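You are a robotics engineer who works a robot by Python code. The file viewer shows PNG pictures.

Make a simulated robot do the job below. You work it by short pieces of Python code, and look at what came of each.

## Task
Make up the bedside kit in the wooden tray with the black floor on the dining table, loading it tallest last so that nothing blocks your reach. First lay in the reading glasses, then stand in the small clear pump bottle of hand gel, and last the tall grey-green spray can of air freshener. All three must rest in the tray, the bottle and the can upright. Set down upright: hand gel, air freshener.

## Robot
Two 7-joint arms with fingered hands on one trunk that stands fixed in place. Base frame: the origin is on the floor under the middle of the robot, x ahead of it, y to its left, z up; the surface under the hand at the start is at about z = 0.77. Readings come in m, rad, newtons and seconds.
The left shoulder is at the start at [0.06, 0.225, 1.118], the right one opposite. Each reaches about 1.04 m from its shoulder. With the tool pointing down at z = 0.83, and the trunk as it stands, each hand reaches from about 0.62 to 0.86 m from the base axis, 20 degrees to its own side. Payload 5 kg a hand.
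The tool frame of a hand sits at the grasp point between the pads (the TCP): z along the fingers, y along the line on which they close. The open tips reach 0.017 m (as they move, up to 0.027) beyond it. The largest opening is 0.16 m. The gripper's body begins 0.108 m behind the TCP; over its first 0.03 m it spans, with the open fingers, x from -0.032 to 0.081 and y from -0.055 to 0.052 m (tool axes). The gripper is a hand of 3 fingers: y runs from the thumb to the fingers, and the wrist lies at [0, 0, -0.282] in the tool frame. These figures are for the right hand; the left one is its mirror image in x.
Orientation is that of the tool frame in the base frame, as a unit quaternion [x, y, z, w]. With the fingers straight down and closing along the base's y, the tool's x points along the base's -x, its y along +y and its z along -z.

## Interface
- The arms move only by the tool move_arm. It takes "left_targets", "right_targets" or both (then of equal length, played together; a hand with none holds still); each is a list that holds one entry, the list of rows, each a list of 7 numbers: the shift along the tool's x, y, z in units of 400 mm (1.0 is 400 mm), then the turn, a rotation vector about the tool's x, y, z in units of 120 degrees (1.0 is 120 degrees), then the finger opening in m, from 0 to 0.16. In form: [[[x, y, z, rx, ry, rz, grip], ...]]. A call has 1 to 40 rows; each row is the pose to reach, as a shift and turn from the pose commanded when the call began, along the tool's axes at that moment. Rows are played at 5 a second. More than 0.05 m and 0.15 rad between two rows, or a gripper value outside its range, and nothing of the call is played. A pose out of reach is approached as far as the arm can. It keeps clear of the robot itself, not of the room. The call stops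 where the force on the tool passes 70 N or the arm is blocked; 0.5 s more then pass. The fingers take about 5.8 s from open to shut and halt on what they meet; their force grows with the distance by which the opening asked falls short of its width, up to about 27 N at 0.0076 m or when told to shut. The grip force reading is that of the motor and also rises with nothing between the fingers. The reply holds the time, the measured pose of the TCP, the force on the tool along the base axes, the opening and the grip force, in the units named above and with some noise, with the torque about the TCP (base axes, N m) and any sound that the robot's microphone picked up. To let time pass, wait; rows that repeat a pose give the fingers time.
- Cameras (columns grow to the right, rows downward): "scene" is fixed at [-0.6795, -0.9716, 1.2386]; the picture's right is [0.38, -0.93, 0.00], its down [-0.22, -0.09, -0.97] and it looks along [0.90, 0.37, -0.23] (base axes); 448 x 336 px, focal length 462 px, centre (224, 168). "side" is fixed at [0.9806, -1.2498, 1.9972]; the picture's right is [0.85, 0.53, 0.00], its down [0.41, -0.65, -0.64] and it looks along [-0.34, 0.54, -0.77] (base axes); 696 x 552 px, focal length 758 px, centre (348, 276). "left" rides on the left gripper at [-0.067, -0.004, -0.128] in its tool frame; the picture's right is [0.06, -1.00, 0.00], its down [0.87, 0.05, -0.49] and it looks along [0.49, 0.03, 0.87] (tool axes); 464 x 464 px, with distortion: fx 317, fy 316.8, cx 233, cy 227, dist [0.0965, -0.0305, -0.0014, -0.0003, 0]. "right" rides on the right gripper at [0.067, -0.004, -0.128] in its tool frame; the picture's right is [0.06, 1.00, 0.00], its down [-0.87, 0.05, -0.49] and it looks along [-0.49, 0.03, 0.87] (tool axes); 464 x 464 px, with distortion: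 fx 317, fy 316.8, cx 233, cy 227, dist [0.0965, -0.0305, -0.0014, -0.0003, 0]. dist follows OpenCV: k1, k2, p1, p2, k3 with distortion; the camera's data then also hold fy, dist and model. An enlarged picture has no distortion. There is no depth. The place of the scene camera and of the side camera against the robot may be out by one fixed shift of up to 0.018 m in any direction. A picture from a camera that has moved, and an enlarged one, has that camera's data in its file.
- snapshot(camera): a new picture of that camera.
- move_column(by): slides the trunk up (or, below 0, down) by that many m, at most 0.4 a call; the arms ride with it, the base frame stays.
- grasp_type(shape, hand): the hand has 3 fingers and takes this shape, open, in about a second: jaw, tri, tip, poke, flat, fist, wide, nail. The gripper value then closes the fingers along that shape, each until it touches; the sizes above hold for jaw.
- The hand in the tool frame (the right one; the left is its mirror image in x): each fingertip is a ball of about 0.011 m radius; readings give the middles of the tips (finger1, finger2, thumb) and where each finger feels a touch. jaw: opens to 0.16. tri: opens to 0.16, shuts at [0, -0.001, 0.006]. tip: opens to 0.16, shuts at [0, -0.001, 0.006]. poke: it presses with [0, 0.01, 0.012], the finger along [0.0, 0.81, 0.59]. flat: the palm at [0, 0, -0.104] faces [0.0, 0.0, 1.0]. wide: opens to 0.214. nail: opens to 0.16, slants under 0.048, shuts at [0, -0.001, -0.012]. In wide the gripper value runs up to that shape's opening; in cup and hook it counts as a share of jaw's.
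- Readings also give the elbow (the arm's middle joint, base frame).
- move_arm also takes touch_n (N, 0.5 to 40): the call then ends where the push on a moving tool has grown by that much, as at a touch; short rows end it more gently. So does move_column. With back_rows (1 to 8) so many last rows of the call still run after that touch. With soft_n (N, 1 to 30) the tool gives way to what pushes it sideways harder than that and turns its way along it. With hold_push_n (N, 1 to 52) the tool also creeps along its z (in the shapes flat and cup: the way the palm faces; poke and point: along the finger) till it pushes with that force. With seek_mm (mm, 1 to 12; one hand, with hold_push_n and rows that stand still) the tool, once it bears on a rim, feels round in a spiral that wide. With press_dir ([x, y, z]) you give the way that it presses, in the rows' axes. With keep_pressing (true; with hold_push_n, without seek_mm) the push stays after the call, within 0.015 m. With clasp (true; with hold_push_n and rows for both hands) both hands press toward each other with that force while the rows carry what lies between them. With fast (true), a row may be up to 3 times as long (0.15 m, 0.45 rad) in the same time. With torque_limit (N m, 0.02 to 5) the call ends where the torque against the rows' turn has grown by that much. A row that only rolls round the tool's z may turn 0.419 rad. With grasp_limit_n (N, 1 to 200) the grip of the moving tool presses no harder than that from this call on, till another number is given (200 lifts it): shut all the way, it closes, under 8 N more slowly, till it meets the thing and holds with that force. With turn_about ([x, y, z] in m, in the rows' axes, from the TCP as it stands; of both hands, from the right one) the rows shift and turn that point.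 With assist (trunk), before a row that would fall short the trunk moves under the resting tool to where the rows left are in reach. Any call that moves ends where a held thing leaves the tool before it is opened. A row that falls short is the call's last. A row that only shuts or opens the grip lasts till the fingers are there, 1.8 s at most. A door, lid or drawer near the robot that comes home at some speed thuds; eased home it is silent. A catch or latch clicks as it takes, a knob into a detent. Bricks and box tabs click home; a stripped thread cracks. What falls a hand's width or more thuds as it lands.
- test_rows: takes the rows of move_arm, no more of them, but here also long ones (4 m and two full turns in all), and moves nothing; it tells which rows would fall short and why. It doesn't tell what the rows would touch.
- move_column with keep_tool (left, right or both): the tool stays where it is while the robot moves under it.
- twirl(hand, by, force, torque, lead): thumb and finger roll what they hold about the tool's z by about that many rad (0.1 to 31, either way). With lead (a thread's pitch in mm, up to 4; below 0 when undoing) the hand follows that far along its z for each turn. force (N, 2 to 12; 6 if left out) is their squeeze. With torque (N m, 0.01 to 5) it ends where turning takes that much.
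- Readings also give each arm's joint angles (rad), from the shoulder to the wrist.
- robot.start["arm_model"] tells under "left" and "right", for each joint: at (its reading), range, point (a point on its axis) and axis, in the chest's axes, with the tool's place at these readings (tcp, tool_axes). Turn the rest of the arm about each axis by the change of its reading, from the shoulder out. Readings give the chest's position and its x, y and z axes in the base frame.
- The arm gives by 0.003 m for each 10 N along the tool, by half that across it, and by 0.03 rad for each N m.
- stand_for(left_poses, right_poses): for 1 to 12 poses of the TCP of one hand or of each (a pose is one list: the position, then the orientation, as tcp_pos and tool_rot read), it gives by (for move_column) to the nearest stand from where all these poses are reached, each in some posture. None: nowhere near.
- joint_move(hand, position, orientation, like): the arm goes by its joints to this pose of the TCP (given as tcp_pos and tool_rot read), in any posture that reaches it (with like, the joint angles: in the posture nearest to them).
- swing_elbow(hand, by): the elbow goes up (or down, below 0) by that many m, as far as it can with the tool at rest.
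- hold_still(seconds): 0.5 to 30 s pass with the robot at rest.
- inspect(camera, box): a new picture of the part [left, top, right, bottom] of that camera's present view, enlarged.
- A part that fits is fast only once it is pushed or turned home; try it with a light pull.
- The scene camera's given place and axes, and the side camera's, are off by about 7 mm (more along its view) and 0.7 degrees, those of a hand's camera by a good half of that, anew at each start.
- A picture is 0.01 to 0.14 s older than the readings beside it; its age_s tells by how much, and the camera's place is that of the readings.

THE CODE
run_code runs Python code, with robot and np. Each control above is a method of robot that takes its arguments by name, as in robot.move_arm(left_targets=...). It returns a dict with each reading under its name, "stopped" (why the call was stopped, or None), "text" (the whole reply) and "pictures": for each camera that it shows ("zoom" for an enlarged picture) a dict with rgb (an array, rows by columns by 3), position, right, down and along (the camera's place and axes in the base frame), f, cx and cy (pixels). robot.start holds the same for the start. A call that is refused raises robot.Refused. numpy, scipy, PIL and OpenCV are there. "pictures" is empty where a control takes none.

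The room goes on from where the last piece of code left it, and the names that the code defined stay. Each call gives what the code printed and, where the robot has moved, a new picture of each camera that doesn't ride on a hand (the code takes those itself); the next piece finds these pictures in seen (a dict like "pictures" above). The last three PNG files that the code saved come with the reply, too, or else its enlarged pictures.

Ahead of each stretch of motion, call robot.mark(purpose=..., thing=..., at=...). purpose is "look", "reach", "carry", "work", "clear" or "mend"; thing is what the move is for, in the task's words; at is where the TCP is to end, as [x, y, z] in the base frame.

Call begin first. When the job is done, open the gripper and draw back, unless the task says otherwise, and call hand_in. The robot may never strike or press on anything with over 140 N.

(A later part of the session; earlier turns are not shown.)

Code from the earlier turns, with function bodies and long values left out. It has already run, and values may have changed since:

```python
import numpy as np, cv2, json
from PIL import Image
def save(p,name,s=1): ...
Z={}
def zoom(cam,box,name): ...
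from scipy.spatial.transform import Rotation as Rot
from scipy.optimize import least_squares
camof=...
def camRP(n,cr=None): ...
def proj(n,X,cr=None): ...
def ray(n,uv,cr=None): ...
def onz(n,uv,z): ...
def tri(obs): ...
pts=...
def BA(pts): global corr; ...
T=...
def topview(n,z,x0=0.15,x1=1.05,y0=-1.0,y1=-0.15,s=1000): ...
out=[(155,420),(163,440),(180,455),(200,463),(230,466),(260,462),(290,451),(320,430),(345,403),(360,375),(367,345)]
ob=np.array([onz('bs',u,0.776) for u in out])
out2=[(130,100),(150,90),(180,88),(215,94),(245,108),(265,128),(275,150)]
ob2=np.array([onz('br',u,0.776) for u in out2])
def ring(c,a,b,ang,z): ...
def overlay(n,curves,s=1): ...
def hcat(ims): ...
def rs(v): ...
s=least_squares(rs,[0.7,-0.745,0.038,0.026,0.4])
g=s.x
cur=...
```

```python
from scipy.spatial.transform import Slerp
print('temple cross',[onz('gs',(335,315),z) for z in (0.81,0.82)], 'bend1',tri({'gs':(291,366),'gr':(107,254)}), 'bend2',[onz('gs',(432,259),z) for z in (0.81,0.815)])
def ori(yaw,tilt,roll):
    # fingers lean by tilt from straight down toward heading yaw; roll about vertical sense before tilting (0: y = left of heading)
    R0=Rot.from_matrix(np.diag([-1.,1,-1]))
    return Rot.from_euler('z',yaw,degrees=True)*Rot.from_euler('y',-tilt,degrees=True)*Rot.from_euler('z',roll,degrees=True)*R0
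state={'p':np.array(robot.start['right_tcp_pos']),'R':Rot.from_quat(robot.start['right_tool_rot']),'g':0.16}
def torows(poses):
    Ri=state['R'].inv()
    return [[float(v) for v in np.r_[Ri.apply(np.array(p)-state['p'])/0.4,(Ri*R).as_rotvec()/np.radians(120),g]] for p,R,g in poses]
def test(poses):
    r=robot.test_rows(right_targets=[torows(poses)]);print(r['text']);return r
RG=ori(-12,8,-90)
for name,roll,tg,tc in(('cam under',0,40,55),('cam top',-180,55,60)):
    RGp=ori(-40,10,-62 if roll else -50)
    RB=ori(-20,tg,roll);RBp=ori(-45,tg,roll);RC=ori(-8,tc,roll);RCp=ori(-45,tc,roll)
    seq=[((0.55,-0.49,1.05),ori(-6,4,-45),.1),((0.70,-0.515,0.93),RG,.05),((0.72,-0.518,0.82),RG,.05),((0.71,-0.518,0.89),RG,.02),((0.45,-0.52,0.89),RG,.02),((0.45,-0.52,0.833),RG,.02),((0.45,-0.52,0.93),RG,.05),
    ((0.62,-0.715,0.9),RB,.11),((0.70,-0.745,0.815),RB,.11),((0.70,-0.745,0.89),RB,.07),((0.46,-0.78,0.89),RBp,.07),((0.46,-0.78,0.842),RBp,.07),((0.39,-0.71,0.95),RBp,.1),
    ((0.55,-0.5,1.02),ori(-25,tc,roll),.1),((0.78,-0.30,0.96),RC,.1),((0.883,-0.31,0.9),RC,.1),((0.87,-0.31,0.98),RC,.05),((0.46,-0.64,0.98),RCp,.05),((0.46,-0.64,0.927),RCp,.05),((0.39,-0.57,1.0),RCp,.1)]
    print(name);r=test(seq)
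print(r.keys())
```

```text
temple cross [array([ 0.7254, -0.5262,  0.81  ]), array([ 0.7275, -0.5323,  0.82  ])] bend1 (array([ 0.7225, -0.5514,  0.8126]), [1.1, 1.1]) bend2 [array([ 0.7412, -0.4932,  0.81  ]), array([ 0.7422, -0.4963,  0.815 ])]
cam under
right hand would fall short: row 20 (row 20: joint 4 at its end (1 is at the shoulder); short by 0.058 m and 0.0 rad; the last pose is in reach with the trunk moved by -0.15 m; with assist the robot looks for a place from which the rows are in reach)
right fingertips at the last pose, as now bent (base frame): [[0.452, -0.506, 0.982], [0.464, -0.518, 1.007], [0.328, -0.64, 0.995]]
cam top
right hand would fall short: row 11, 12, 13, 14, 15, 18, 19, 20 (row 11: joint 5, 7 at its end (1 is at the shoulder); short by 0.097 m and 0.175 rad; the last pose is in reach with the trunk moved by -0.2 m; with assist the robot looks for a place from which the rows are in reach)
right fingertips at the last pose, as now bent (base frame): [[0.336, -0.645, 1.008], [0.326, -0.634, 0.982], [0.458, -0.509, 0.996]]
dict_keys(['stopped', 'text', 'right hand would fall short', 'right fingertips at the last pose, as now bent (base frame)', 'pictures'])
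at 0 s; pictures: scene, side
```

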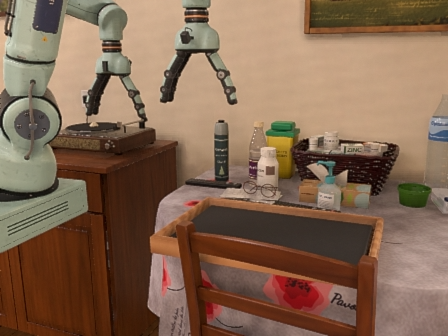

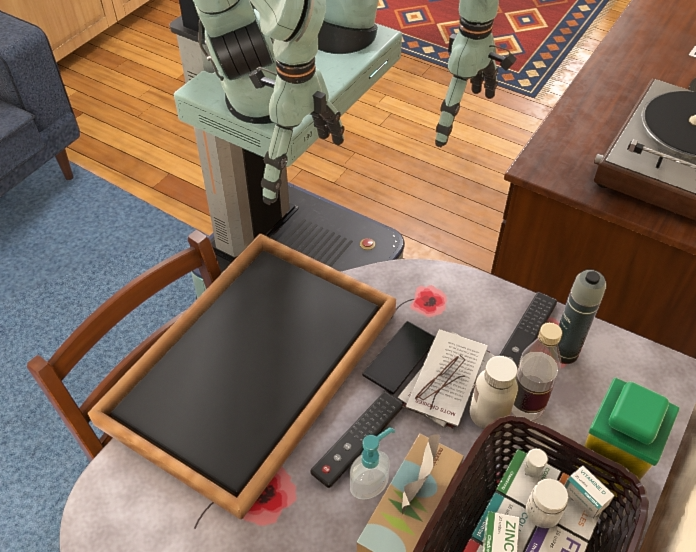

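```python
from scipy.interpolate import BSpline
def path(ctrl,R1,g1,n,rot=(0,1),grip=(0,1),ease=(True,True)):
    P=np.array([state['p']]+[np.array(c,float) for c in ctrl]);k=min(2,len(P)-1)
    kn=np.r_[[0]*k,np.linspace(0,1,len(P)-k+1),[1]*k];C=BSpline(kn,P,k)(np.linspace(0,1,600))
    s=np.r_[0,np.cumsum(np.linalg.norm(np.diff(C,axis=0),axis=1))];s/=s[-1]
    t=(np.arange(n)+0.5)/n;v=np.ones(n)
    if ease[0]: v=np.minimum(v,np.sin(np.clip(t/0.3,0,1)*np.pi/2))
    if ease[1]: v=np.minimum(v,np.sin(np.clip((1-t)/0.3,0,1)*np.pi/2))
    u=np.cumsum(v)/v.sum();sl=Slerp([0,1],Rot.concatenate([state['R'],R1]));out=[]
    for i,x in enumerate(u):
        p=np.array([np.interp(x,s,C[:,j]) for j in range(3)])
        a=float(np.clip((x-rot[0])/(rot[1]-rot[0]),0,1))
        if rot!=(0,1): a=a*a*(3-2*a)
        b=float(np.clip(((i+1)/n-grip[0])/(grip[1]-grip[0]),0,1))
        out.append((p,sl(a),state['g']+(g1-state['g'])*b))
    return out
def steps(poses):
    ps=[(state['p'],state['R'],0)]+poses
    return max(np.linalg.norm(a[0]-b[0]) for a,b in zip(ps,ps[1:])),max((a[1].inv()*b[1]).magnitude() for a,b in zip(ps,ps[1:]))
def show(r):
    print('\n'.join(l for l in r['text'].split('\n') if not l.startswith('left_') and not l.startswith('chest axes')));print('stopped:',r['stopped'])
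def go(poses,**kw):
    global last
    r=robot.move_arm(right_targets=[torows(poses)],**kw);last=r
    if r['stopped']: state.update(p=np.array(r['right_tcp_pos']),R=Rot.from_quat(r['right_tool_rot']),g=poses[-1][2])
    else: state.update(p=np.array(poses[-1][0],float),R=poses[-1][1],g=poses[-1][2])
    show(r);print('err',np.array(r['right_tcp_pos'])-poses[-1][0],np.degrees((Rot.from_quat(r['right_tool_rot'])*poses[-1][1].inv()).as_rotvec()))
    return r
RG=ori(-15,8,-90)
Gc=np.array([0.7223,-0.5186,0.816])
pre=Gc-RG.apply([0,0,0.085])
ps=path([(0.66,-0.505,1.06),pre],RG,0.05,21,grip=(0,0.9));print(steps(ps),pre)
test(ps)
robot.mark(purpose='reach',thing='reading glasses',at=[0.7215,-0.5184,0.822])
r=go(ps)
print(r['pictures'].keys())
zoom('right',[82,60,382,360],'h1');camof['h1']='right'
zoom('side',[360,270,560,430],'s1');camof['s1']='side'
zoom('scene',[190,110,330,215],'c1');camof['c1']='scene'
```

```text
(np.float64(0.026042399289305334), 0.11145485233557448) [ 0.7109 -0.5155  0.9002]
every row is in reach
right fingertips at the last pose, as now bent (base frame): [[0.802, -0.525, 0.904], [0.794, -0.554, 0.904], [0.623, -0.493, 0.881]]
clock: 5.3
right_tcp_pos: [0.7112, -0.5162, 0.8986]
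right_tool_rot: [0.79, 0.609, 0.041, 0.055]
right_force: [-0.5, -0.3, 0.7]
right_wrist_torque: [0.02, -0.01, 0.03]
right_grip_width: 0.0502
right_grip_force: 0.0
right_shape: jaw
right_fingertips: [[0.0151, 0.034, 0.0057], [-0.0152, 0.0362, 0.006], [-0.0005, -0.0366, 0.0047]]
right_joint angles: [0.466, 0.834, 0.126, 1.11, -0.775, 1.141, -0.248]
right_elbow: [0.3518, -0.4414, 1.2956]
right joints allow a turn about the tool's z of: [4.363, -2.967]
trunk travel left (down, up): [-0.506, 0.084]
chest position: [-0.0002, 0.015, 1.1189]
stopped: None
err [ 0.0003 -0.0007 -0.0016] [-0.0884  0.1607  0.2474]
dict_keys([])
h1 (464, 464, 3) 499.9 233.3 256.9
s1 (552, 696, 3) 2616.1 -38.4 20.7
c1 (336, 448, 3) 1477.0 108.8 185.6
at 5 s; pictures: scene, side, h1.png, s1.png, c1.png
```

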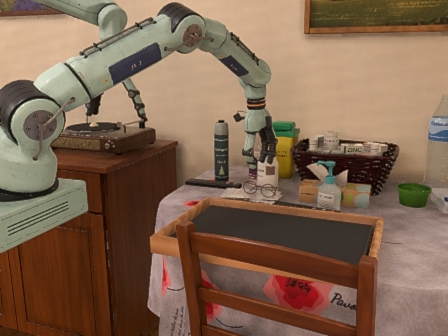

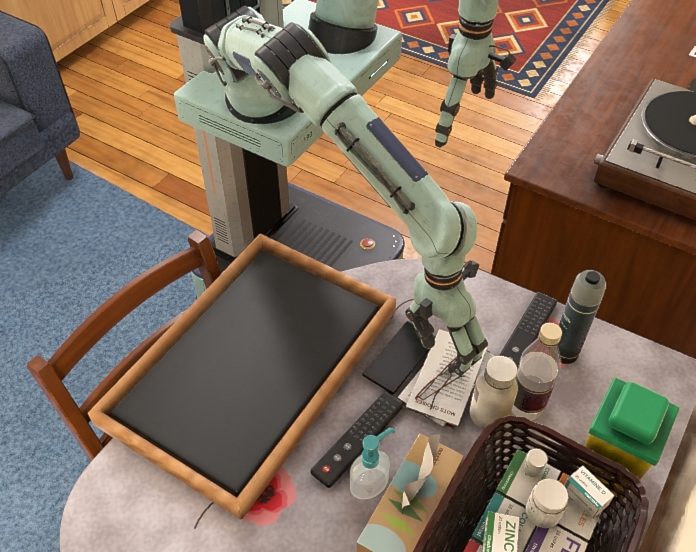

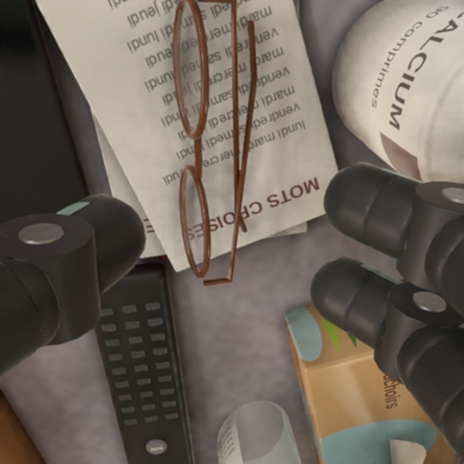

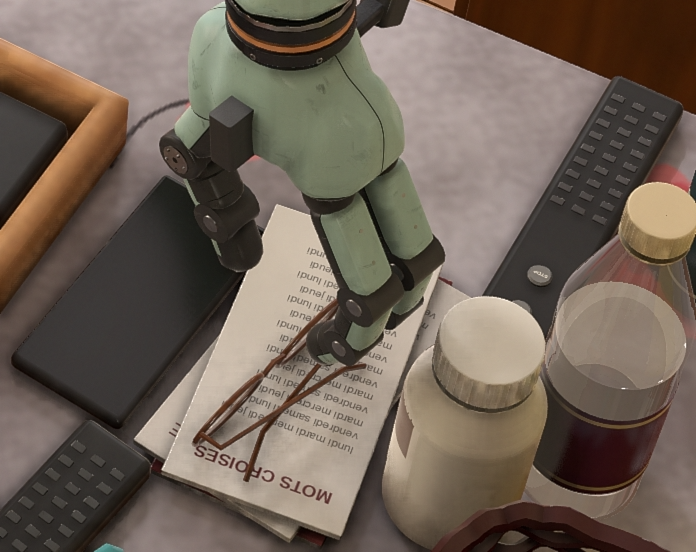

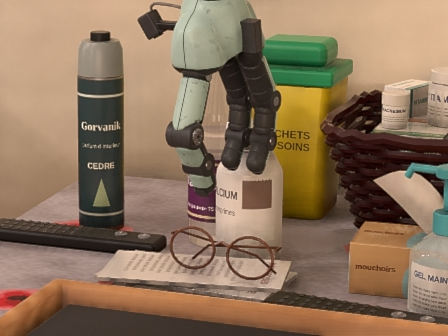

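```python
def toolpose(r=None):
    r=r or last;return np.array(r['right_tcp_pos']),Rot.from_quat(r['right_tool_rot'])
def ontool(n,uv,x):
    p,R=toolpose();P,d=ray(n,uv);P=R.inv().apply(P-p);d=R.inv().apply(d);return P+d*(x-P[0])/d[0]
print('f2 mid joint',ontool('s1',(352,307),-0.028),'f2 distal',ontool('s1',(340,350),-0.027))
print('thumb mid',ontool('s1',(175,157),-0.015),'distal',ontool('s1',(207,221),-0.014))
print('f1 distal hub',ontool('h1',(458,194),0.027),'f2',ontool('h1',(429,301),-0.003),'th',ontool('h1',(41,234),0.014))
zoom('right',[0,0,464,464],'h1f');camof['h1f']='right'
for k in('hingeM','hingeM2','bridge','tip1','tip2','bk--','bk+-','son'): print(k,proj('h1',tri(pts[k])[0]))
p,R=toolpose()
tips=p+R.apply(np.array(last['right_fingertips']))
print(tips)
def ball(c,r,n):
    Rc,_=camRP(n);t=np.linspace(0,2*np.pi,30);return c+r*(np.outer(np.cos(t),Rc[:,0])+np.outer(np.sin(t),Rc[:,1]))
cal=[ring((0.815,-0.512),0.037,0.037,0,z) for z in(0.78,0.87)]+[ring((0.815,-0.512),0.027,0.027,0,z) for z in(0.9,0.924)]
Image.fromarray(hcat([overlay(n,cal+[ball(t,0.011,n) for t in tips]+[ball(tri(pts[k])[0],0.002,n) for k in pts],s) for n,s in(('h1f',2),('s1',1))])).save('o1.png')
```

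```text
f2 mid joint [-0.028   0.0655 -0.0587] f2 distal [-0.027   0.0574 -0.0183]
thumb mid [-0.015  -0.063  -0.0603] distal [-0.014  -0.0432 -0.0257]
f1 distal hub [ 0.027   0.0456 -0.0256] f2 [-0.003   0.0478 -0.0229] th [ 0.014  -0.0447 -0.0303]
h1f (464, 464, 3) 329.6 232.7 226.6
hingeM [214.3803 277.5163]
hingeM2 [240.0862 273.8383]
bridge [209.6232 152.7267]
tip1 [252.9461 224.2614]
tip2 [262.5165  14.9289]
bk-- [184.4482 266.8006]
bk+- [354.9186 200.0403]
son [161.9281 443.9569]
[[ 0.7484 -0.5104  0.8976]
 [ 0.7428 -0.5402  0.8976]
 [ 0.6766 -0.5076  0.8889]]
at 5 s; pictures: h1f.png, o1.png
```

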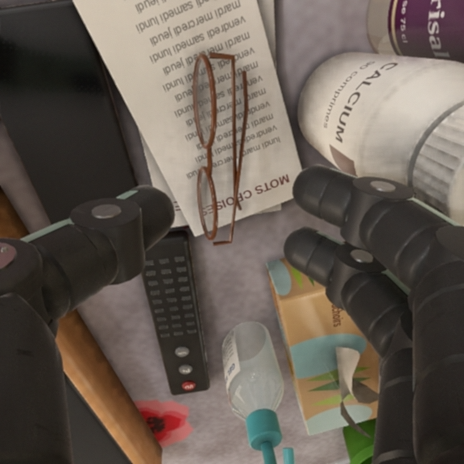

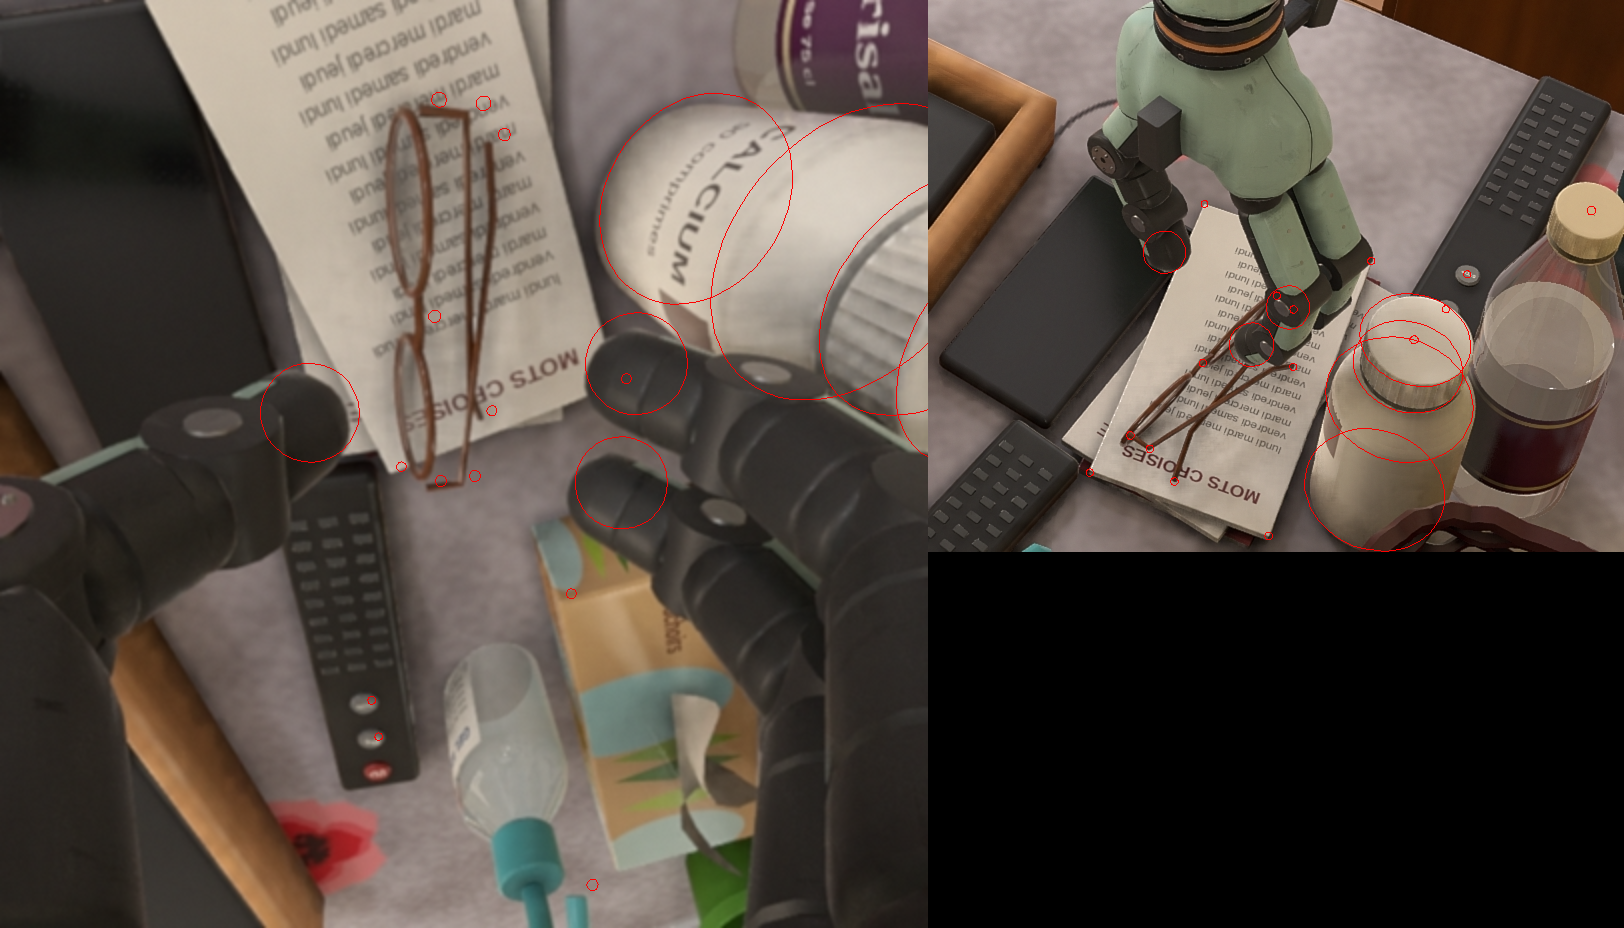

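```python
for k,uv in {'hingeP':(420,110),'hingeP2':(467,114),'tip2':(489,144),'son':(364,703),'p+':(371,739)}.items(): pts[k]['h1f']=(uv[0]/2,uv[1]/2)
for k,uv in {'hingeM':(205,283),'hingeM2':(230,281),'tip1':(245,231),'bk--':(175,272)}.items(): pts[k]['h1']=uv
pts['calcap'].pop('tr',None)
BA(pts)
Image.fromarray(hcat([overlay(n,[ball(t,0.011,n) for t in tips]+[ball(tri(pts[k])[0],0.002,n) for k in pts],s) for n,s in(('h1f',1.5),('s1',1),('c1',1.5))])).save('o1.png')
```

```text
cost 14.187104016122056 {'side': array([-0.0043, -0.0084, -0.0003,  0.0084, -0.0028,  0.0016]), 'scene': array([-0.0068,  0.0042, -0.    , -0.0014, -0.0064,  0.0071]), 'right': array([ 0.0002, -0.0015, -0.0005,  0.0001, -0.0002, -0.0013])}
son [ 0.6327 -0.7128  0.793 ] [0.5, 0.3, 0.2, 0.6]
p+ [ 0.6288 -0.7408  0.7932] [0.3, 0.2, 0.3, 0.5]
bk-- [ 0.6792 -0.5862  0.7887] [1.0, 1.3, 1.2, 0.4]
bk++ [ 0.7473 -0.3843  0.7907] [0.2, 0.3, 0.4]
bk-+ [ 0.6493 -0.399   0.7912] [0.8, 0.5, 1.2]
bk+- [ 0.777  -0.5704  0.7894] [0.7, 0.8, 0.6]
cantop [ 0.8789 -0.3106  1.0074] [0.2, 0.2]
stop [ 0.7976 -0.3678  0.7956] [0.3, 0.7, 0.6]
b2 [ 0.7968 -0.3955  0.7954] [0.1, 0.1]
tis [ 0.7354 -0.6411  0.8273] [0.4, 1.5, 1.6]
watercap [ 0.8632 -0.4596  1.0098] [0.0, 0.0]
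calcap [ 0.8124 -0.5123  0.9283] [0.1, 0.1]
nozzle [ 0.7141 -0.7022  0.9061] [0.3, 0.7, 0.8]
pumptop [ 0.6964 -0.7443  0.9228] [0.2, 0.2]
hingeP [ 0.72   -0.4562  0.8245] [0.3, 0.1, 0.4, 0.2]
hingeP2 [ 0.732  -0.4595  0.8243] [0.2, 0.1, 0.2]
hingeM [ 0.695  -0.575   0.8239] [0.2, 0.2, 0.2, 0.2]
hingeM2 [ 0.7071 -0.5767  0.8239] [0.3, 0.8, 0.8, 0.4]
tip1 [ 0.7206 -0.5692  0.7919] [0.3, 0.0, 0.4, 0.5]
tip2 [ 0.7418 -0.4718  0.7921] [0.2, 0.1, 0.1]
bridge [ 0.706  -0.515   0.8232] [1.1, 1.1, 0.2]
at 5 s; pictures: none, as the robot has not moved
```

```python
calc=np.array([0.811,-0.512])
zz=np.linspace(0.775,0.928,80);rr=np.interp(zz,[0.775,0.874,0.889,0.90,0.928],[0.037,0.037,0.032,0.027,0.027])
def fingerpts(g):
    d=(g-0.05)/2;out=[]
    for (y,z,r) in((0.064+0.25*d,-0.06,0.0145),(0.056+0.5*d,-0.042,0.012),(0.048+0.7*d,-0.025,0.013),(0.036+d,0.006,0.011)):
        for x in np.linspace(-0.028,0.028,9):
            for a in np.linspace(0,2*np.pi,16): out.append((x,y+r*np.cos(a),z+r*np.sin(a)))
    return np.array(out)
def clr(p,R,g):
    W=p+R.apply(fingerpts(g));rad=np.linalg.norm(W[:,:2]-calc,axis=1)
    D=np.hypot(np.maximum(rad[:,None]-rr,0),W[:,2:3]-zz);return D.min()
F=(tri(pts['hingeP'])[0]+tri(pts['hingeM'])[0])/2;v=tri(pts['hingeP'])[0]-tri(pts['hingeM'])[0];v[2]=0;v/=np.linalg.norm(v);u=np.array([v[1],-v[0],0]);print(F,v,np.degrees(np.arctan2(u[1],u[0])))
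for al in(0,-0.015,-0.022,-0.03):
  for tilt in(8,12,16):
    R=ori(-17,tilt,-90);c=F+al*v+0.009*u;c[2]=0.817;p=c-R.apply([0,0,0.0055])
    print(al,tilt,p,round(min(clr(p-R.apply([0,0,d]),R,0.044) for d in(0,0.01,0.02,0.04)),4),round(clr(p,R,0.024),4))
```

```text
[ 0.7075 -0.5156  0.8242] [0.2056 0.9786 0.    ] -11.866042761806339
0 8 [ 0.7156 -0.5172  0.8224] 0.0 0.0003
0 12 [ 0.7152 -0.5171  0.8224] 0.0 0.0002
0 16 [ 0.7149 -0.517   0.8223] 0.0017 0.0044
-0.015 8 [ 0.7125 -0.5319  0.8224] 0.0 0.0005
-0.015 12 [ 0.7121 -0.5318  0.8224] 0.0009 0.0026
-0.015 16 [ 0.7118 -0.5317  0.8223] 0.005 0.0078
-0.022 8 [ 0.7111 -0.5388  0.8224] 0.0004 0.0017
-0.022 12 [ 0.7107 -0.5386  0.8224] 0.0046 0.0062
-0.022 16 [ 0.7103 -0.5385  0.8223] 0.008 0.011
-0.03 8 [ 0.7094 -0.5466  0.8224] 0.0061 0.0073
-0.03 12 [ 0.7091 -0.5465  0.8224] 0.0097 0.0112
-0.03 16 [ 0.7087 -0.5464  0.8223] 0.0126 0.0156
at 5 s; pictures: none, as the robot has not moved
```

```python
RG=ori(-17,12,-90);Gp=np.array([0.709,-0.5462,0.8232])
ps=path([Gp-RG.apply([0,0,0.04]),Gp],RG,0.044,9,grip=(0,0.1));print(steps(ps),[round(clr(p,R,g),3) for p,R,g in ps])
robot.mark(purpose='reach',thing='reading glasses',at=Gp.tolist())
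r=go(ps)
zoom('right',[60,40,400,380],'h2');camof['h2']='right'
zoom('side',[390,300,540,430],'s2');camof['s2']='side'
zoom('scene',[215,150,305,215],'c2');camof['c2']='scene'
```

```text
(np.float64(0.011935057655251892), 0.01100513716987437) [np.float64(0.015), np.float64(0.014), np.float64(0.013), np.float64(0.012), np.float64(0.012), np.float64(0.013), np.float64(0.013), np.float64(0.01), np.float64(0.01)]
clock: 7.6
right_tcp_pos: [0.7092, -0.5471, 0.8219]
right_tool_rot: [0.799, 0.592, 0.062, 0.082]
right_force: [-0.6, -0.1, 0.0]
right_wrist_torque: [0.02, -0.01, 0.02]
right_grip_width: 0.0442
right_grip_force: 0.1
right_shape: jaw
right_fingertips: [[0.0143, 0.0318, 0.0073], [-0.0156, 0.0325, 0.0062], [0.0002, -0.0344, 0.0052]]
right_joint angles: [0.546, 0.913, 0.12, 1.155, -0.737, 0.892, -0.152]
right_elbow: [0.3566, -0.4618, 1.2597]
right joints allow a turn about the tool's z of: [4.189, -2.967]
trunk travel left (down, up): [-0.506, 0.084]
chest position: [-0.0004, 0.0152, 1.1189]
stopped: None
err [ 0.0002 -0.0009 -0.0013] [0.1662 0.1545 0.0834]
h2 (464, 464, 3) 443.1 235.8 253.7
s2 (552, 696, 3) 3219.9 -148.8 -101.9
c2 (336, 448, 3) 2297.6 44.8 95.8
at 8 s; pictures: scene, side, h2.png, s2.png, c2.png
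```

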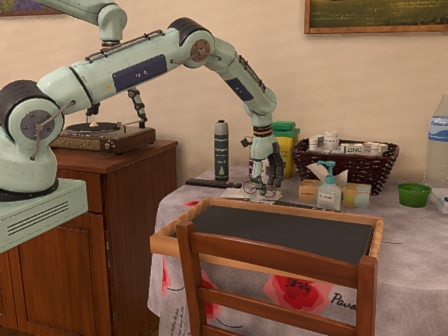

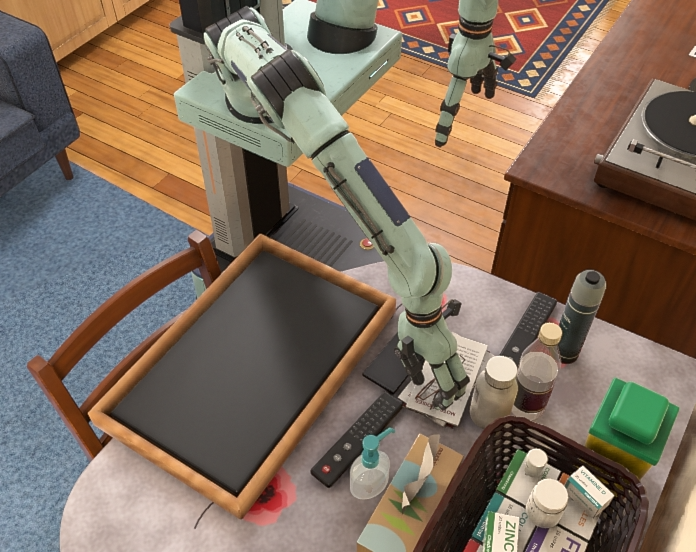

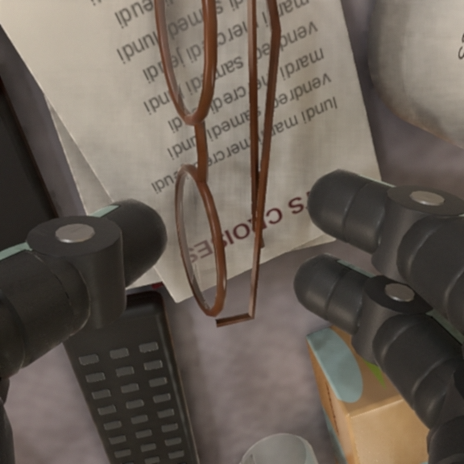

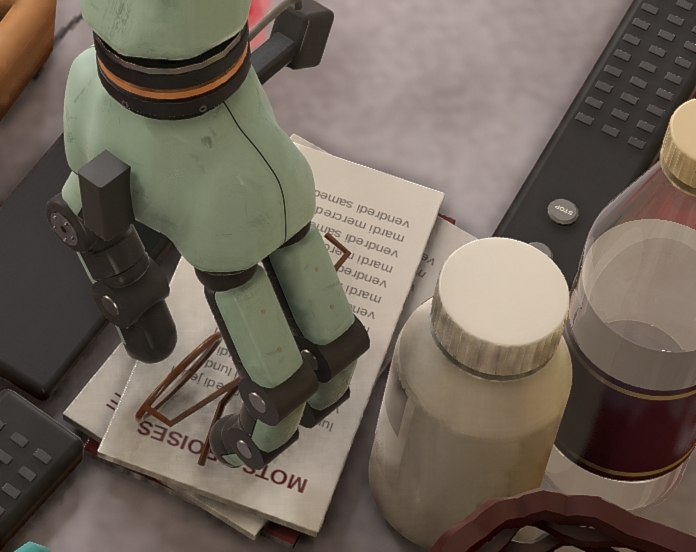

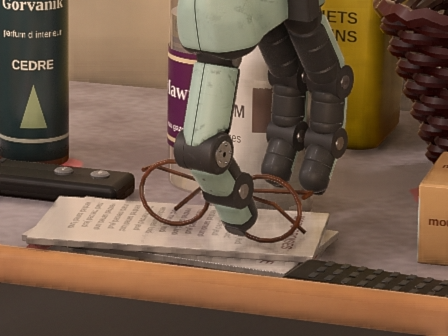

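```python
p,R=toolpose();tips=p+R.apply(np.array(last['right_fingertips']));print(tips)
Image.fromarray(hcat([overlay(n,[ball(t,0.011,n) for t in tips]+[ball(tri(pts[k])[0],0.002,n) for k in pts],s) for n,s in(('h2',1.5),('c2',2.2))])).save('o1.png')
for uv in[(258,215),(254,290)]:
    # temple height: intersect hand ray with the plane of the temple seen from the side camera
    P,d1=ray('gs',(214,397));_,d2=ray('gs',(432,259));nrm=np.cross(d1,d2);Q,d=ray('h2',uv);X=Q+d*((P-Q)@nrm)/(d@nrm);print(X,R.inv().apply(X-p))
```

```text
[[ 0.7446 -0.5429  0.8213]
 [ 0.7363 -0.5717  0.8224]
 [ 0.6781 -0.5374  0.8098]]
[ 0.7188 -0.5423  0.8183] [0.0073 0.0069 0.0051]
[ 0.7109 -0.567   0.8237] [-0.0185  0.0076 -0.0003]
at 8 s; pictures: o1.png
```

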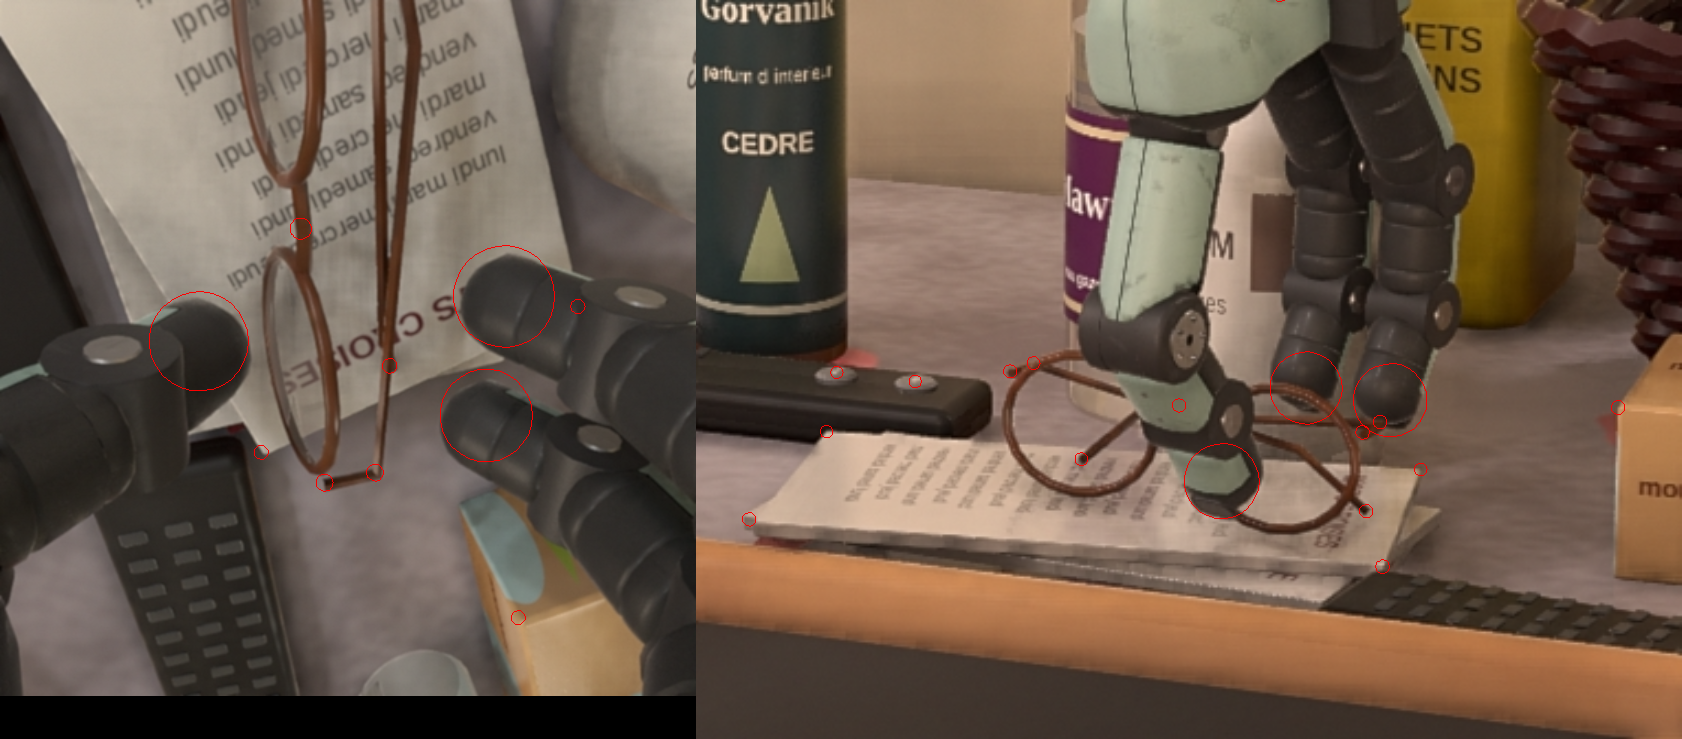

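```python
Gp2=Gp+np.array([-0.0005,0.0005,-0.001])
r=go([(Gp2,RG,0.036),(Gp2,RG,0.0)],grasp_limit_n=5)
zoom('right',[60,0,400,340],'h3');camof['h3']='right'
zoom('scene',[215,150,305,215],'c3');camof['c3']='scene'
```

```text
clock: 9.5
right_tcp_pos: [0.7083, -0.5469, 0.8205]
right_tool_rot: [0.799, 0.593, 0.061, 0.082]
right_force: [0.5, 0.2, 0.6]
right_wrist_torque: [-0.03, -0.03, 0.02]
right_grip_width: 0.015
right_grip_force: 5.0
right_shape: jaw
right_fingertips: [[0.0154, 0.017, 0.0058], [-0.0146, 0.0182, 0.0068], [-0.0001, -0.0213, 0.0056]]
right_touch: [[0.0148, 0.0075, 0.0072], [-0.0159, 0.0092, 0.0088], [0.0001, -0.0124, 0.009]]
right_joint angles: [0.546, 0.911, 0.12, 1.161, -0.737, 0.888, -0.148]
right_elbow: [0.3566, -0.4618, 1.2597]
right joints allow a turn about the tool's z of: [4.189, -2.967]
trunk travel left (down, up): [-0.506, 0.084]
chest position: [-0.0003, 0.0151, 1.1189]
stopped: None
err [-0.0002 -0.0012 -0.0017] [0.0913 0.2556 0.1653]
h3 (464, 464, 3) 444.3 235.8 306.3
c3 (336, 448, 3) 2297.6 44.8 95.8
at 10 s; pictures: scene, side, h3.png, c3.png
```

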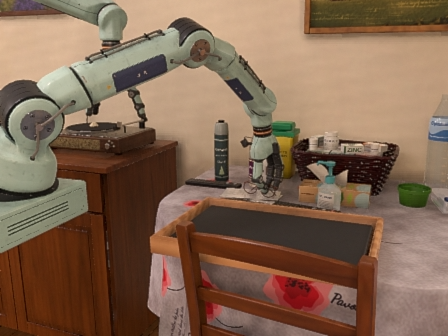

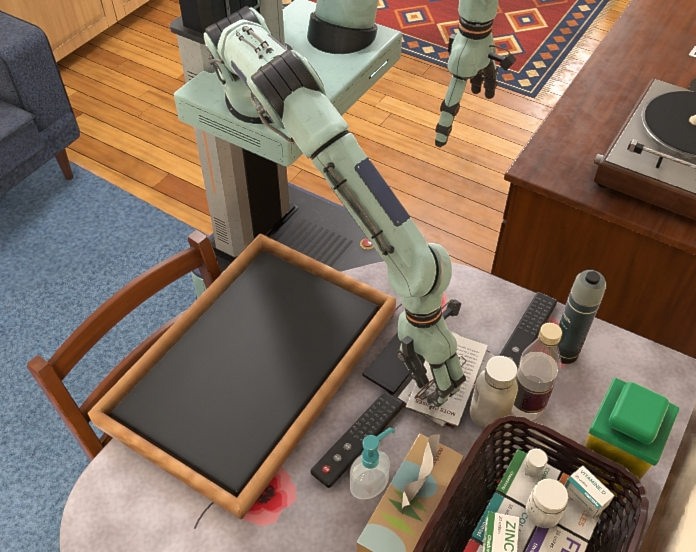

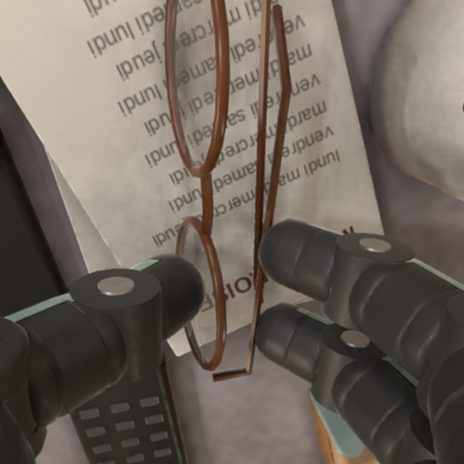

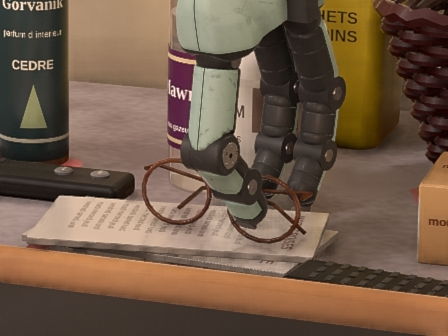

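```python
print(tri({'ts2':(275,310),'tr2':(195,236),'tc2':(297,91)}),tri({'ts3':(318,245),'tc3':(283,113)}))
RGp=ori(-5,12,-90);Pg=np.array([0.44,-0.545,0.8345])
ps=path([Gp2+[-0.016,0.004,0.075],(0.445,-0.545,0.90),Pg+[0,0,0.010]],RGp,0.0,17,rot=(0.15,0.85));print(steps(ps))
robot.mark(purpose='carry',thing='reading glasses',at=Pg.tolist())
r=go(ps)
zoom('right',[60,0,400,340],'h4');camof['h4']='right'
c=proj('scene0',Pg);zoom('scene',[int(c[0])-50,int(c[1])-35,int(c[0])+40,int(c[1])+30],'c4');camof['c4']='scene'
c=proj('side0',Pg);zoom('side',[int(c[0])-60,int(c[1])-60,int(c[0])+80,int(c[1])+50],'s4');camof['s4']='side'
```

```text
(array([ 0.5206, -0.4239,  0.8032]), [1.2, 1.6, 2.0]) (array([ 0.5202, -0.8841,  0.801 ]), [0.7, 0.7])
(np.float64(0.024456645836333737), 0.03356818185542264)
clock: 13.4
right_tcp_pos: [0.4416, -0.5468, 0.8428]
right_tool_rot: [0.733, 0.672, 0.071, 0.076]
right_force: [-0.2, -1.1, -0.2]
right_wrist_torque: [0.02, 0.05, 0.0]
right_grip_width: 0.0145
right_grip_force: 4.9
right_shape: jaw
right_fingertips: [[0.0148, 0.0175, 0.0072], [-0.0146, 0.0182, 0.0068], [-0.0001, -0.0213, 0.0056]]
right_touch: [[0.0144, 0.0076, 0.0076], [-0.0155, 0.0083, 0.0075], [0.0001, -0.0123, 0.0088]]
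right_joint angles: [0.92, 0.414, 0.176, 2.04, -0.63, 0.391, -0.347]
right_elbow: [0.1841, -0.4895, 1.3973]
right joints allow a turn about the tool's z of: [5.236, -3.142]
trunk travel left (down, up): [-0.506, 0.084]
chest position: [-0.0003, 0.0151, 1.1196]
stopped: None
err [ 0.0016 -0.0018 -0.0017] [0.116  0.0491 0.0397]
h4 (464, 464, 3) 444.3 235.8 306.3
c4 (336, 448, 3) 2297.6 174.2 -13.7
s4 (552, 696, 3) 3769.9 492.2 82.1
at 13 s; pictures: scene, side, h4.png, c4.png, s4.png
```

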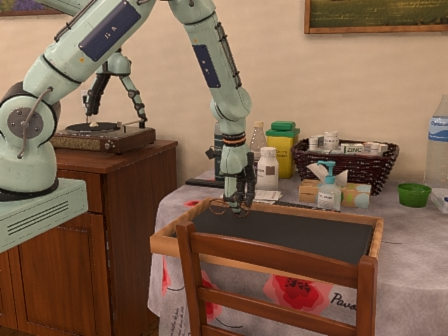

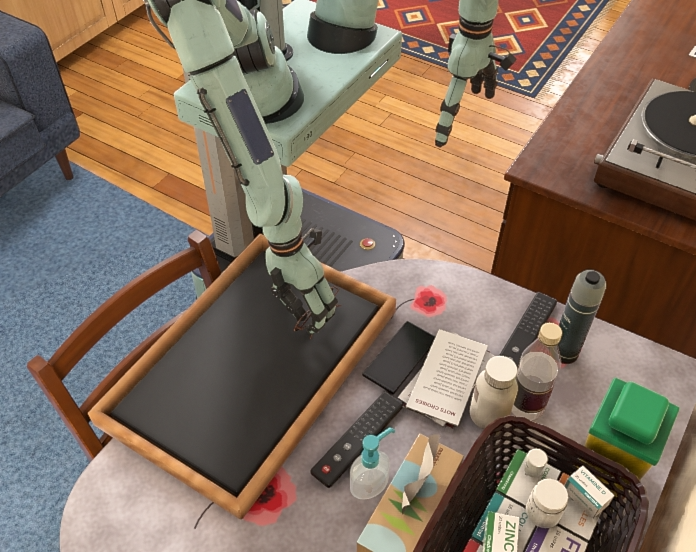

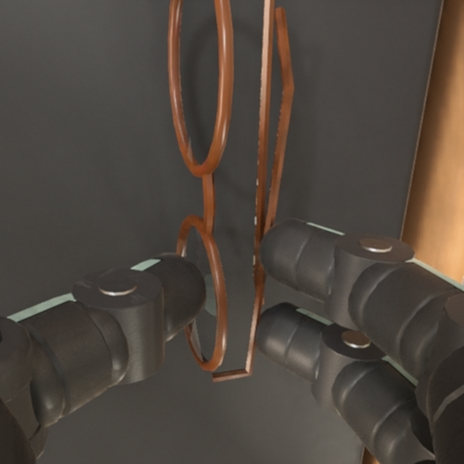

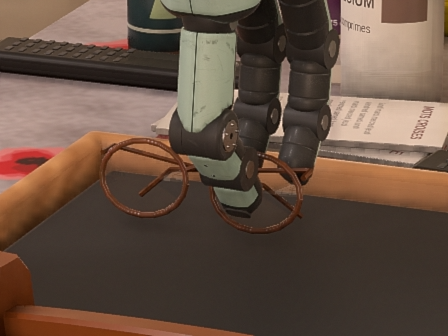

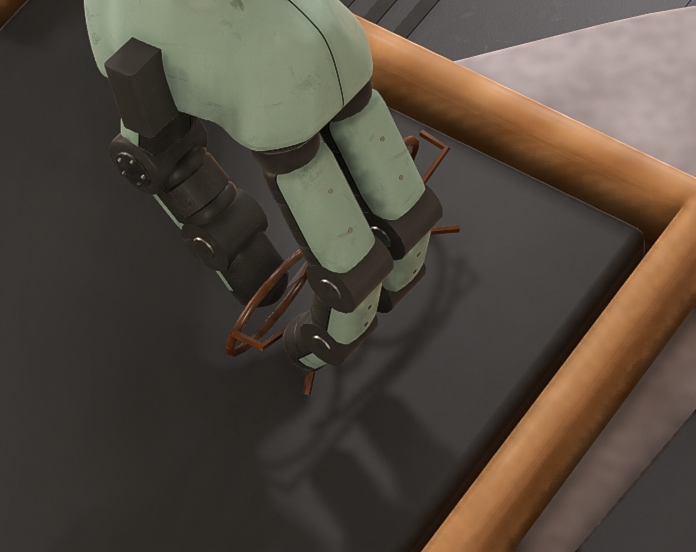

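```python
p0=state['p'].copy()
ps=[(p0-[0,0,d],RGp,0.0) for d in(0.003,0.006,0.008,0.0095,0.011,0.0125,0.014,0.0155)]
r=go(ps,touch_n=1.5)
zoom('right',[60,0,400,340],'h5');camof['h5']='right'
c=proj('scene0',Pg);zoom('scene',[int(c[0])-50,int(c[1])-35,int(c[0])+40,int(c[1])+30],'c5');camof['c5']='scene'
c=proj('side0',Pg);zoom('side',[int(c[0])-60,int(c[1])-60,int(c[0])+80,int(c[1])+50],'s5');camof['s5']='side'
```

```text
clock: 14.7
right_tcp_pos: [0.4412, -0.5469, 0.8351]
right_tool_rot: [0.733, 0.672, 0.071, 0.076]
right_force: [-0.1, 0.2, 0.5]
right_wrist_torque: [-0.01, -0.02, 0.04]
right_grip_width: 0.0144
right_grip_force: 4.4
right_shape: jaw
right_fingertips: [[0.0148, 0.0175, 0.0072], [-0.0146, 0.0182, 0.0068], [-0.0001, -0.0213, 0.0056]]
right_touch: [[0.015, 0.008, 0.0074], [-0.0148, 0.009, 0.0073], [0.0009, -0.0116, 0.009]]
right_joint angles: [0.913, 0.429, 0.164, 2.04, -0.637, 0.372, -0.333]
right_elbow: [0.1905, -0.4889, 1.3933]
right joints allow a turn about the tool's z of: [5.061, -3.142]
trunk travel left (down, up): [-0.506, 0.084]
chest position: [-0.0003, 0.0151, 1.1196]
stopped in row 4 (right hand): the force on the tool changed by as much as was asked; the commanded pose now lies on the row's line, as far along as the tool got
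stopped: stopped in row 4 (right hand): the force on the tool changed by as much as was asked; the commanded pose now lies on the row's line, as far along as the tool got
err [ 0.0012 -0.0019  0.0061] [0.116  0.0491 0.0397]
h5 (464, 464, 3) 444.3 235.8 306.3
c5 (336, 448, 3) 2297.6 174.2 -13.7
s5 (552, 696, 3) 3769.9 492.2 82.1
at 15 s; pictures: scene, side, h5.png, c5.png, s5.png
```

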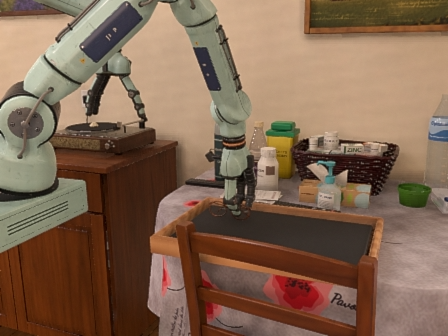

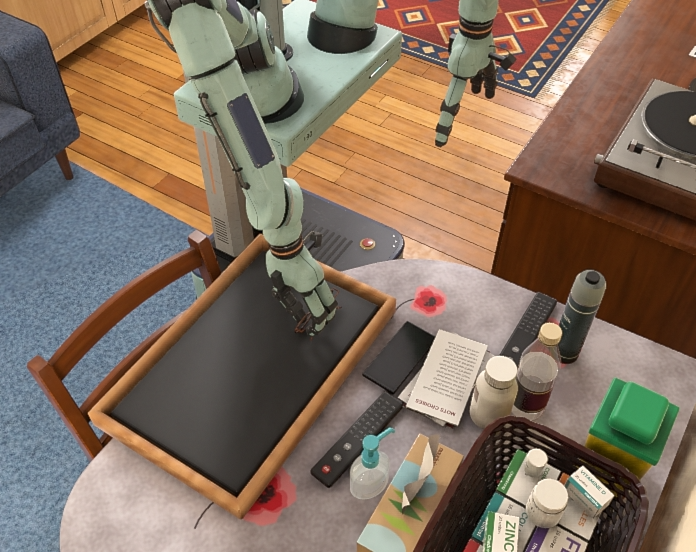

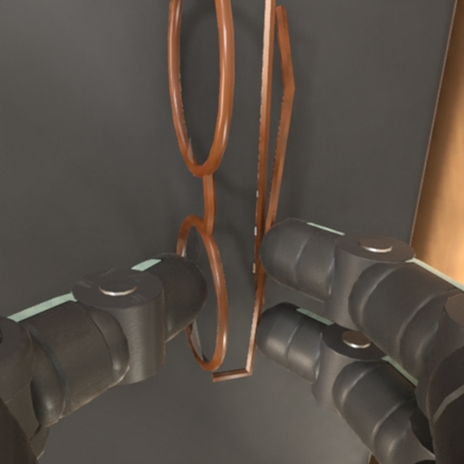

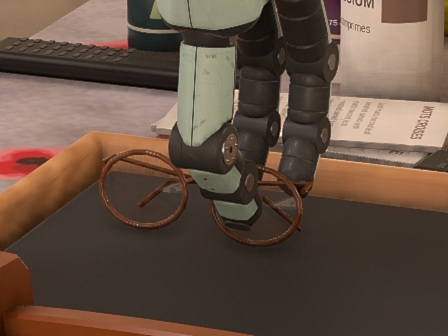

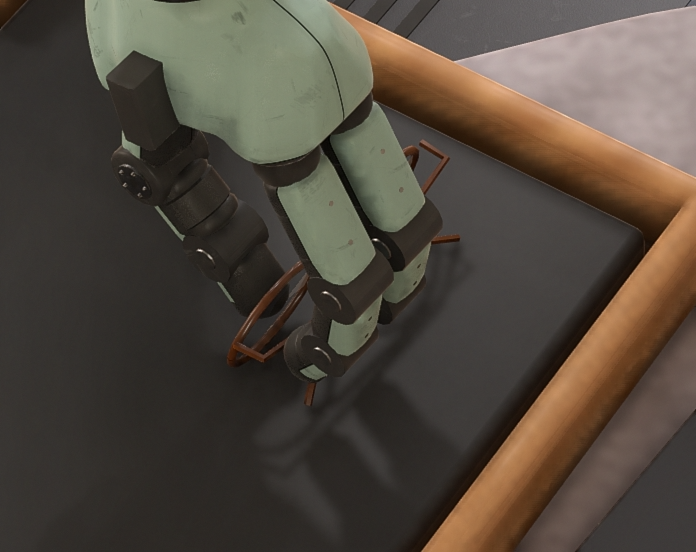

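```python
ob=np.array([onz('bs',u_,0.777) for u_ in out]);ob2=np.array([onz('br',u_,0.777) for u_ in out2])
g=least_squares(rs,[0.7,-0.745,0.038,0.026,0.4]).x;print(g,np.degrees(g[4]),tri({'bs':(268,222),'bc':(204,122)}),tri(T['tisbottom']),tri(T['poppy']))
print('tissue edge',[onz('bs',uv,0.827) for uv in[(540,103),(380,378),(280,550)]])
RB=ori(-6,40,0);Bc=np.array([0.6965,-0.7445,0.814]);Bp=Bc-RB.apply([0,0,0.0055]);preB=Bp-RB.apply([0,0,0.085])
RC=ori(2,55,0);Cc=np.array([0.879,-0.3106,0.905]);Cp=Cc-RC.apply([0,0,0.0055]);preC=Cp-RC.apply([0,0,0.09])
for yb,yc in((-6,-15),(-20,-30)):
    RBp=ori(yb,40,0);RCp=ori(yc,55,0);Pb=np.array([0.46,-0.80,0.846]);Pc=np.array([0.465,-0.66,0.936])
    seq=[((0.43,-0.547,0.89),RGp,.044),(preB,RB,.1),(Bp,RB,.1),(Bp+[-0.01,0,0.07],RB,.07),(Pb+[0,0,0.04],RBp,.07),(Pb,RBp,.07),(Pb-RBp.apply([0,0,0.11]),RBp,.1),
     ((0.5,-0.55,1.0),ori(0,48,0),.085),(preC,RC,.085),(Cp,RC,.085),(Cp+[0,0,0.07],RC,.05),((0.65,-0.45,0.98),ori(yc/2,55,0),.05),(Pc+[0,0,0.04],RCp,.05),(Pc,RCp,.05),(Pc-RCp.apply([0,0,0.06]),RCp,.09),(Pc-RCp.apply([0,0,0.11]),RCp,.09)]
    test(seq)
```

```text
[ 0.6963 -0.7443  0.0363  0.0257  0.3461] 19.831746713114917 (array([ 0.6967, -0.7443,  0.8794]), [0.0, 0.0]) (array([ 0.7348, -0.6428,  0.7753]), [0.4, 0.4]) (array([ 0.5955, -0.3372,  0.7775]), [0.6, 0.6])
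tissue edge [array([ 0.7349, -0.6408,  0.827 ]), array([ 0.7384, -0.7467,  0.827 ]), array([ 0.7405, -0.8082,  0.827 ])]
every row is in reach
right fingertips at the last pose, as now bent (base frame): [[0.378, -0.619, 0.984], [0.395, -0.622, 1.008], [0.375, -0.657, 0.997]]
every row is in reach
right fingertips at the last pose, as now bent (base frame): [[0.392, -0.598, 0.984], [0.407, -0.606, 1.008], [0.379, -0.634, 0.997]]
at 15 s; pictures: scene, side
```

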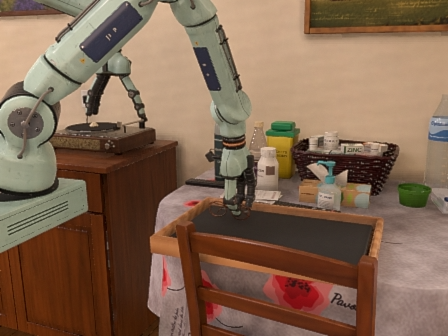

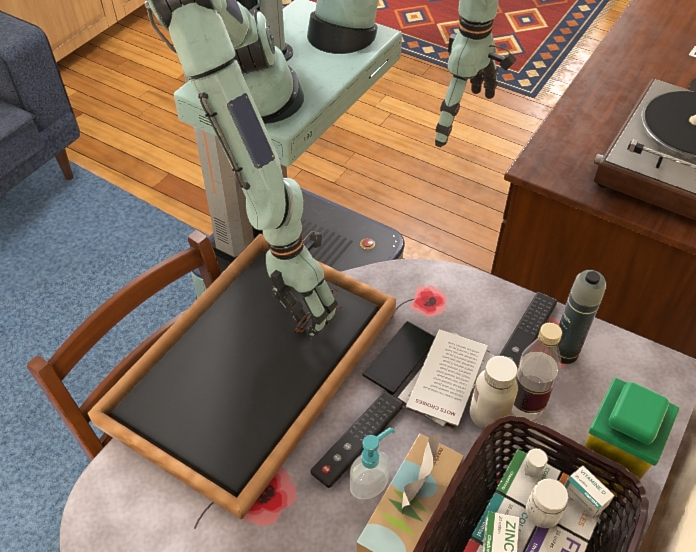

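```python
state['p']=np.array([0.44,-0.545,0.8365]);state['R']=RGp;state['g']=0.046
p0=state['p'].copy();up=p0+[0,0,0.045]
robot.mark(purpose='clear',thing='reading glasses',at=up.tolist())
r=go([(p0,RGp,0.046)]+path([up],RGp,0.06,4))
ps=path([(0.46,-0.58,0.93),Bp-RB.apply([0,0,0.15]),preB],RB,0.10,17,grip=(0,0.7));print(steps(ps))
d=[np.linalg.norm((p+R.apply([[sx,sy*(g_/2+0.011),0.006] for sx in(-.015,.015) for sy in(-1,1)]))[:,:2]-Bc[:2],axis=1).min() for p,R,g_ in ps];print(np.round(d,3))
assert min(d)>0.06 and not r['stopped']
robot.mark(purpose='reach',thing='hand gel',at=Bp.tolist())
r=go(ps)
zoom('right',[0,0,464,464],'h6');camof['h6']='right'
zoom('scene',[195,130,375,240],'c6');camof['c6']='scene'
zoom('side',[260,280,460,520],'s6');camof['s6']='side'
```

```text
clock: 18.0
right_tcp_pos: [0.4384, -0.547, 0.8806]
right_tool_rot: [0.733, 0.672, 0.071, 0.078]
right_force: [0.5, 0.0, -0.6]
right_wrist_torque: [0.0, 0.01, 0.01]
right_grip_width: 0.0595
right_grip_force: 0.0
right_shape: jaw
right_fingertips: [[0.0146, 0.0399, 0.006], [-0.0147, 0.0397, 0.0057], [0.0003, -0.0415, 0.0061]]
right_joint angles: [0.939, 0.337, 0.216, 2.04, -0.579, 0.476, -0.433]
right_elbow: [0.1654, -0.4755, 1.4167]
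right joints allow a turn about the tool's z of: [5.236, -2.967]
trunk travel left (down, up): [-0.506, 0.084]
chest position: [-0.0004, 0.015, 1.1196]
stopped: None
err [-0.0016 -0.002  -0.0009] [-0.0521 -0.1049  0.0235]
(np.float64(0.02320388149387082), 0.12119429906779614)
[0.279 0.272 0.26  0.244 0.226 0.207 0.189 0.171 0.154 0.138 0.122 0.107 0.093 0.083 0.077 0.075 0.075]
clock: 22.0
right_tcp_pos: [0.6386, -0.7391, 0.8831]
right_tool_rot: [0.049, 0.938, -0.02, 0.342]
right_force: [-0.3, -0.1, 0.1]
right_wrist_torque: [0.02, -0.01, 0.01]
right_grip_width: 0.0984
right_grip_force: 0.0
right_shape: jaw
right_fingertips: [[0.0153, 0.0598, 0.0056], [-0.0148, 0.0604, 0.0059], [-0.0004, -0.0618, 0.0044]]
right_joint angles: [1.349, 0.895, 0.864, 1.306, -0.805, 0.513, -2.187]
right_elbow: [0.1631, -0.5994, 1.2294]
right joints allow a turn about the tool's z of: [6.283, -1.047]
trunk travel left (down, up): [-0.506, 0.084]
chest position: [-0.0003, 0.015, 1.1196]
stopped: None
err [-0.     -0.0007 -0.0002] [-0.2363 -0.0519 -0.0642]
h6 (464, 464, 3) 329.6 232.7 226.6
c6 (336, 448, 3) 1148.8 72.2 125.7
s6 (552, 696, 3) 1744.1 320.4 -9.2
at 22 s; pictures: scene, side, h6.png, c6.png, s6.png
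```

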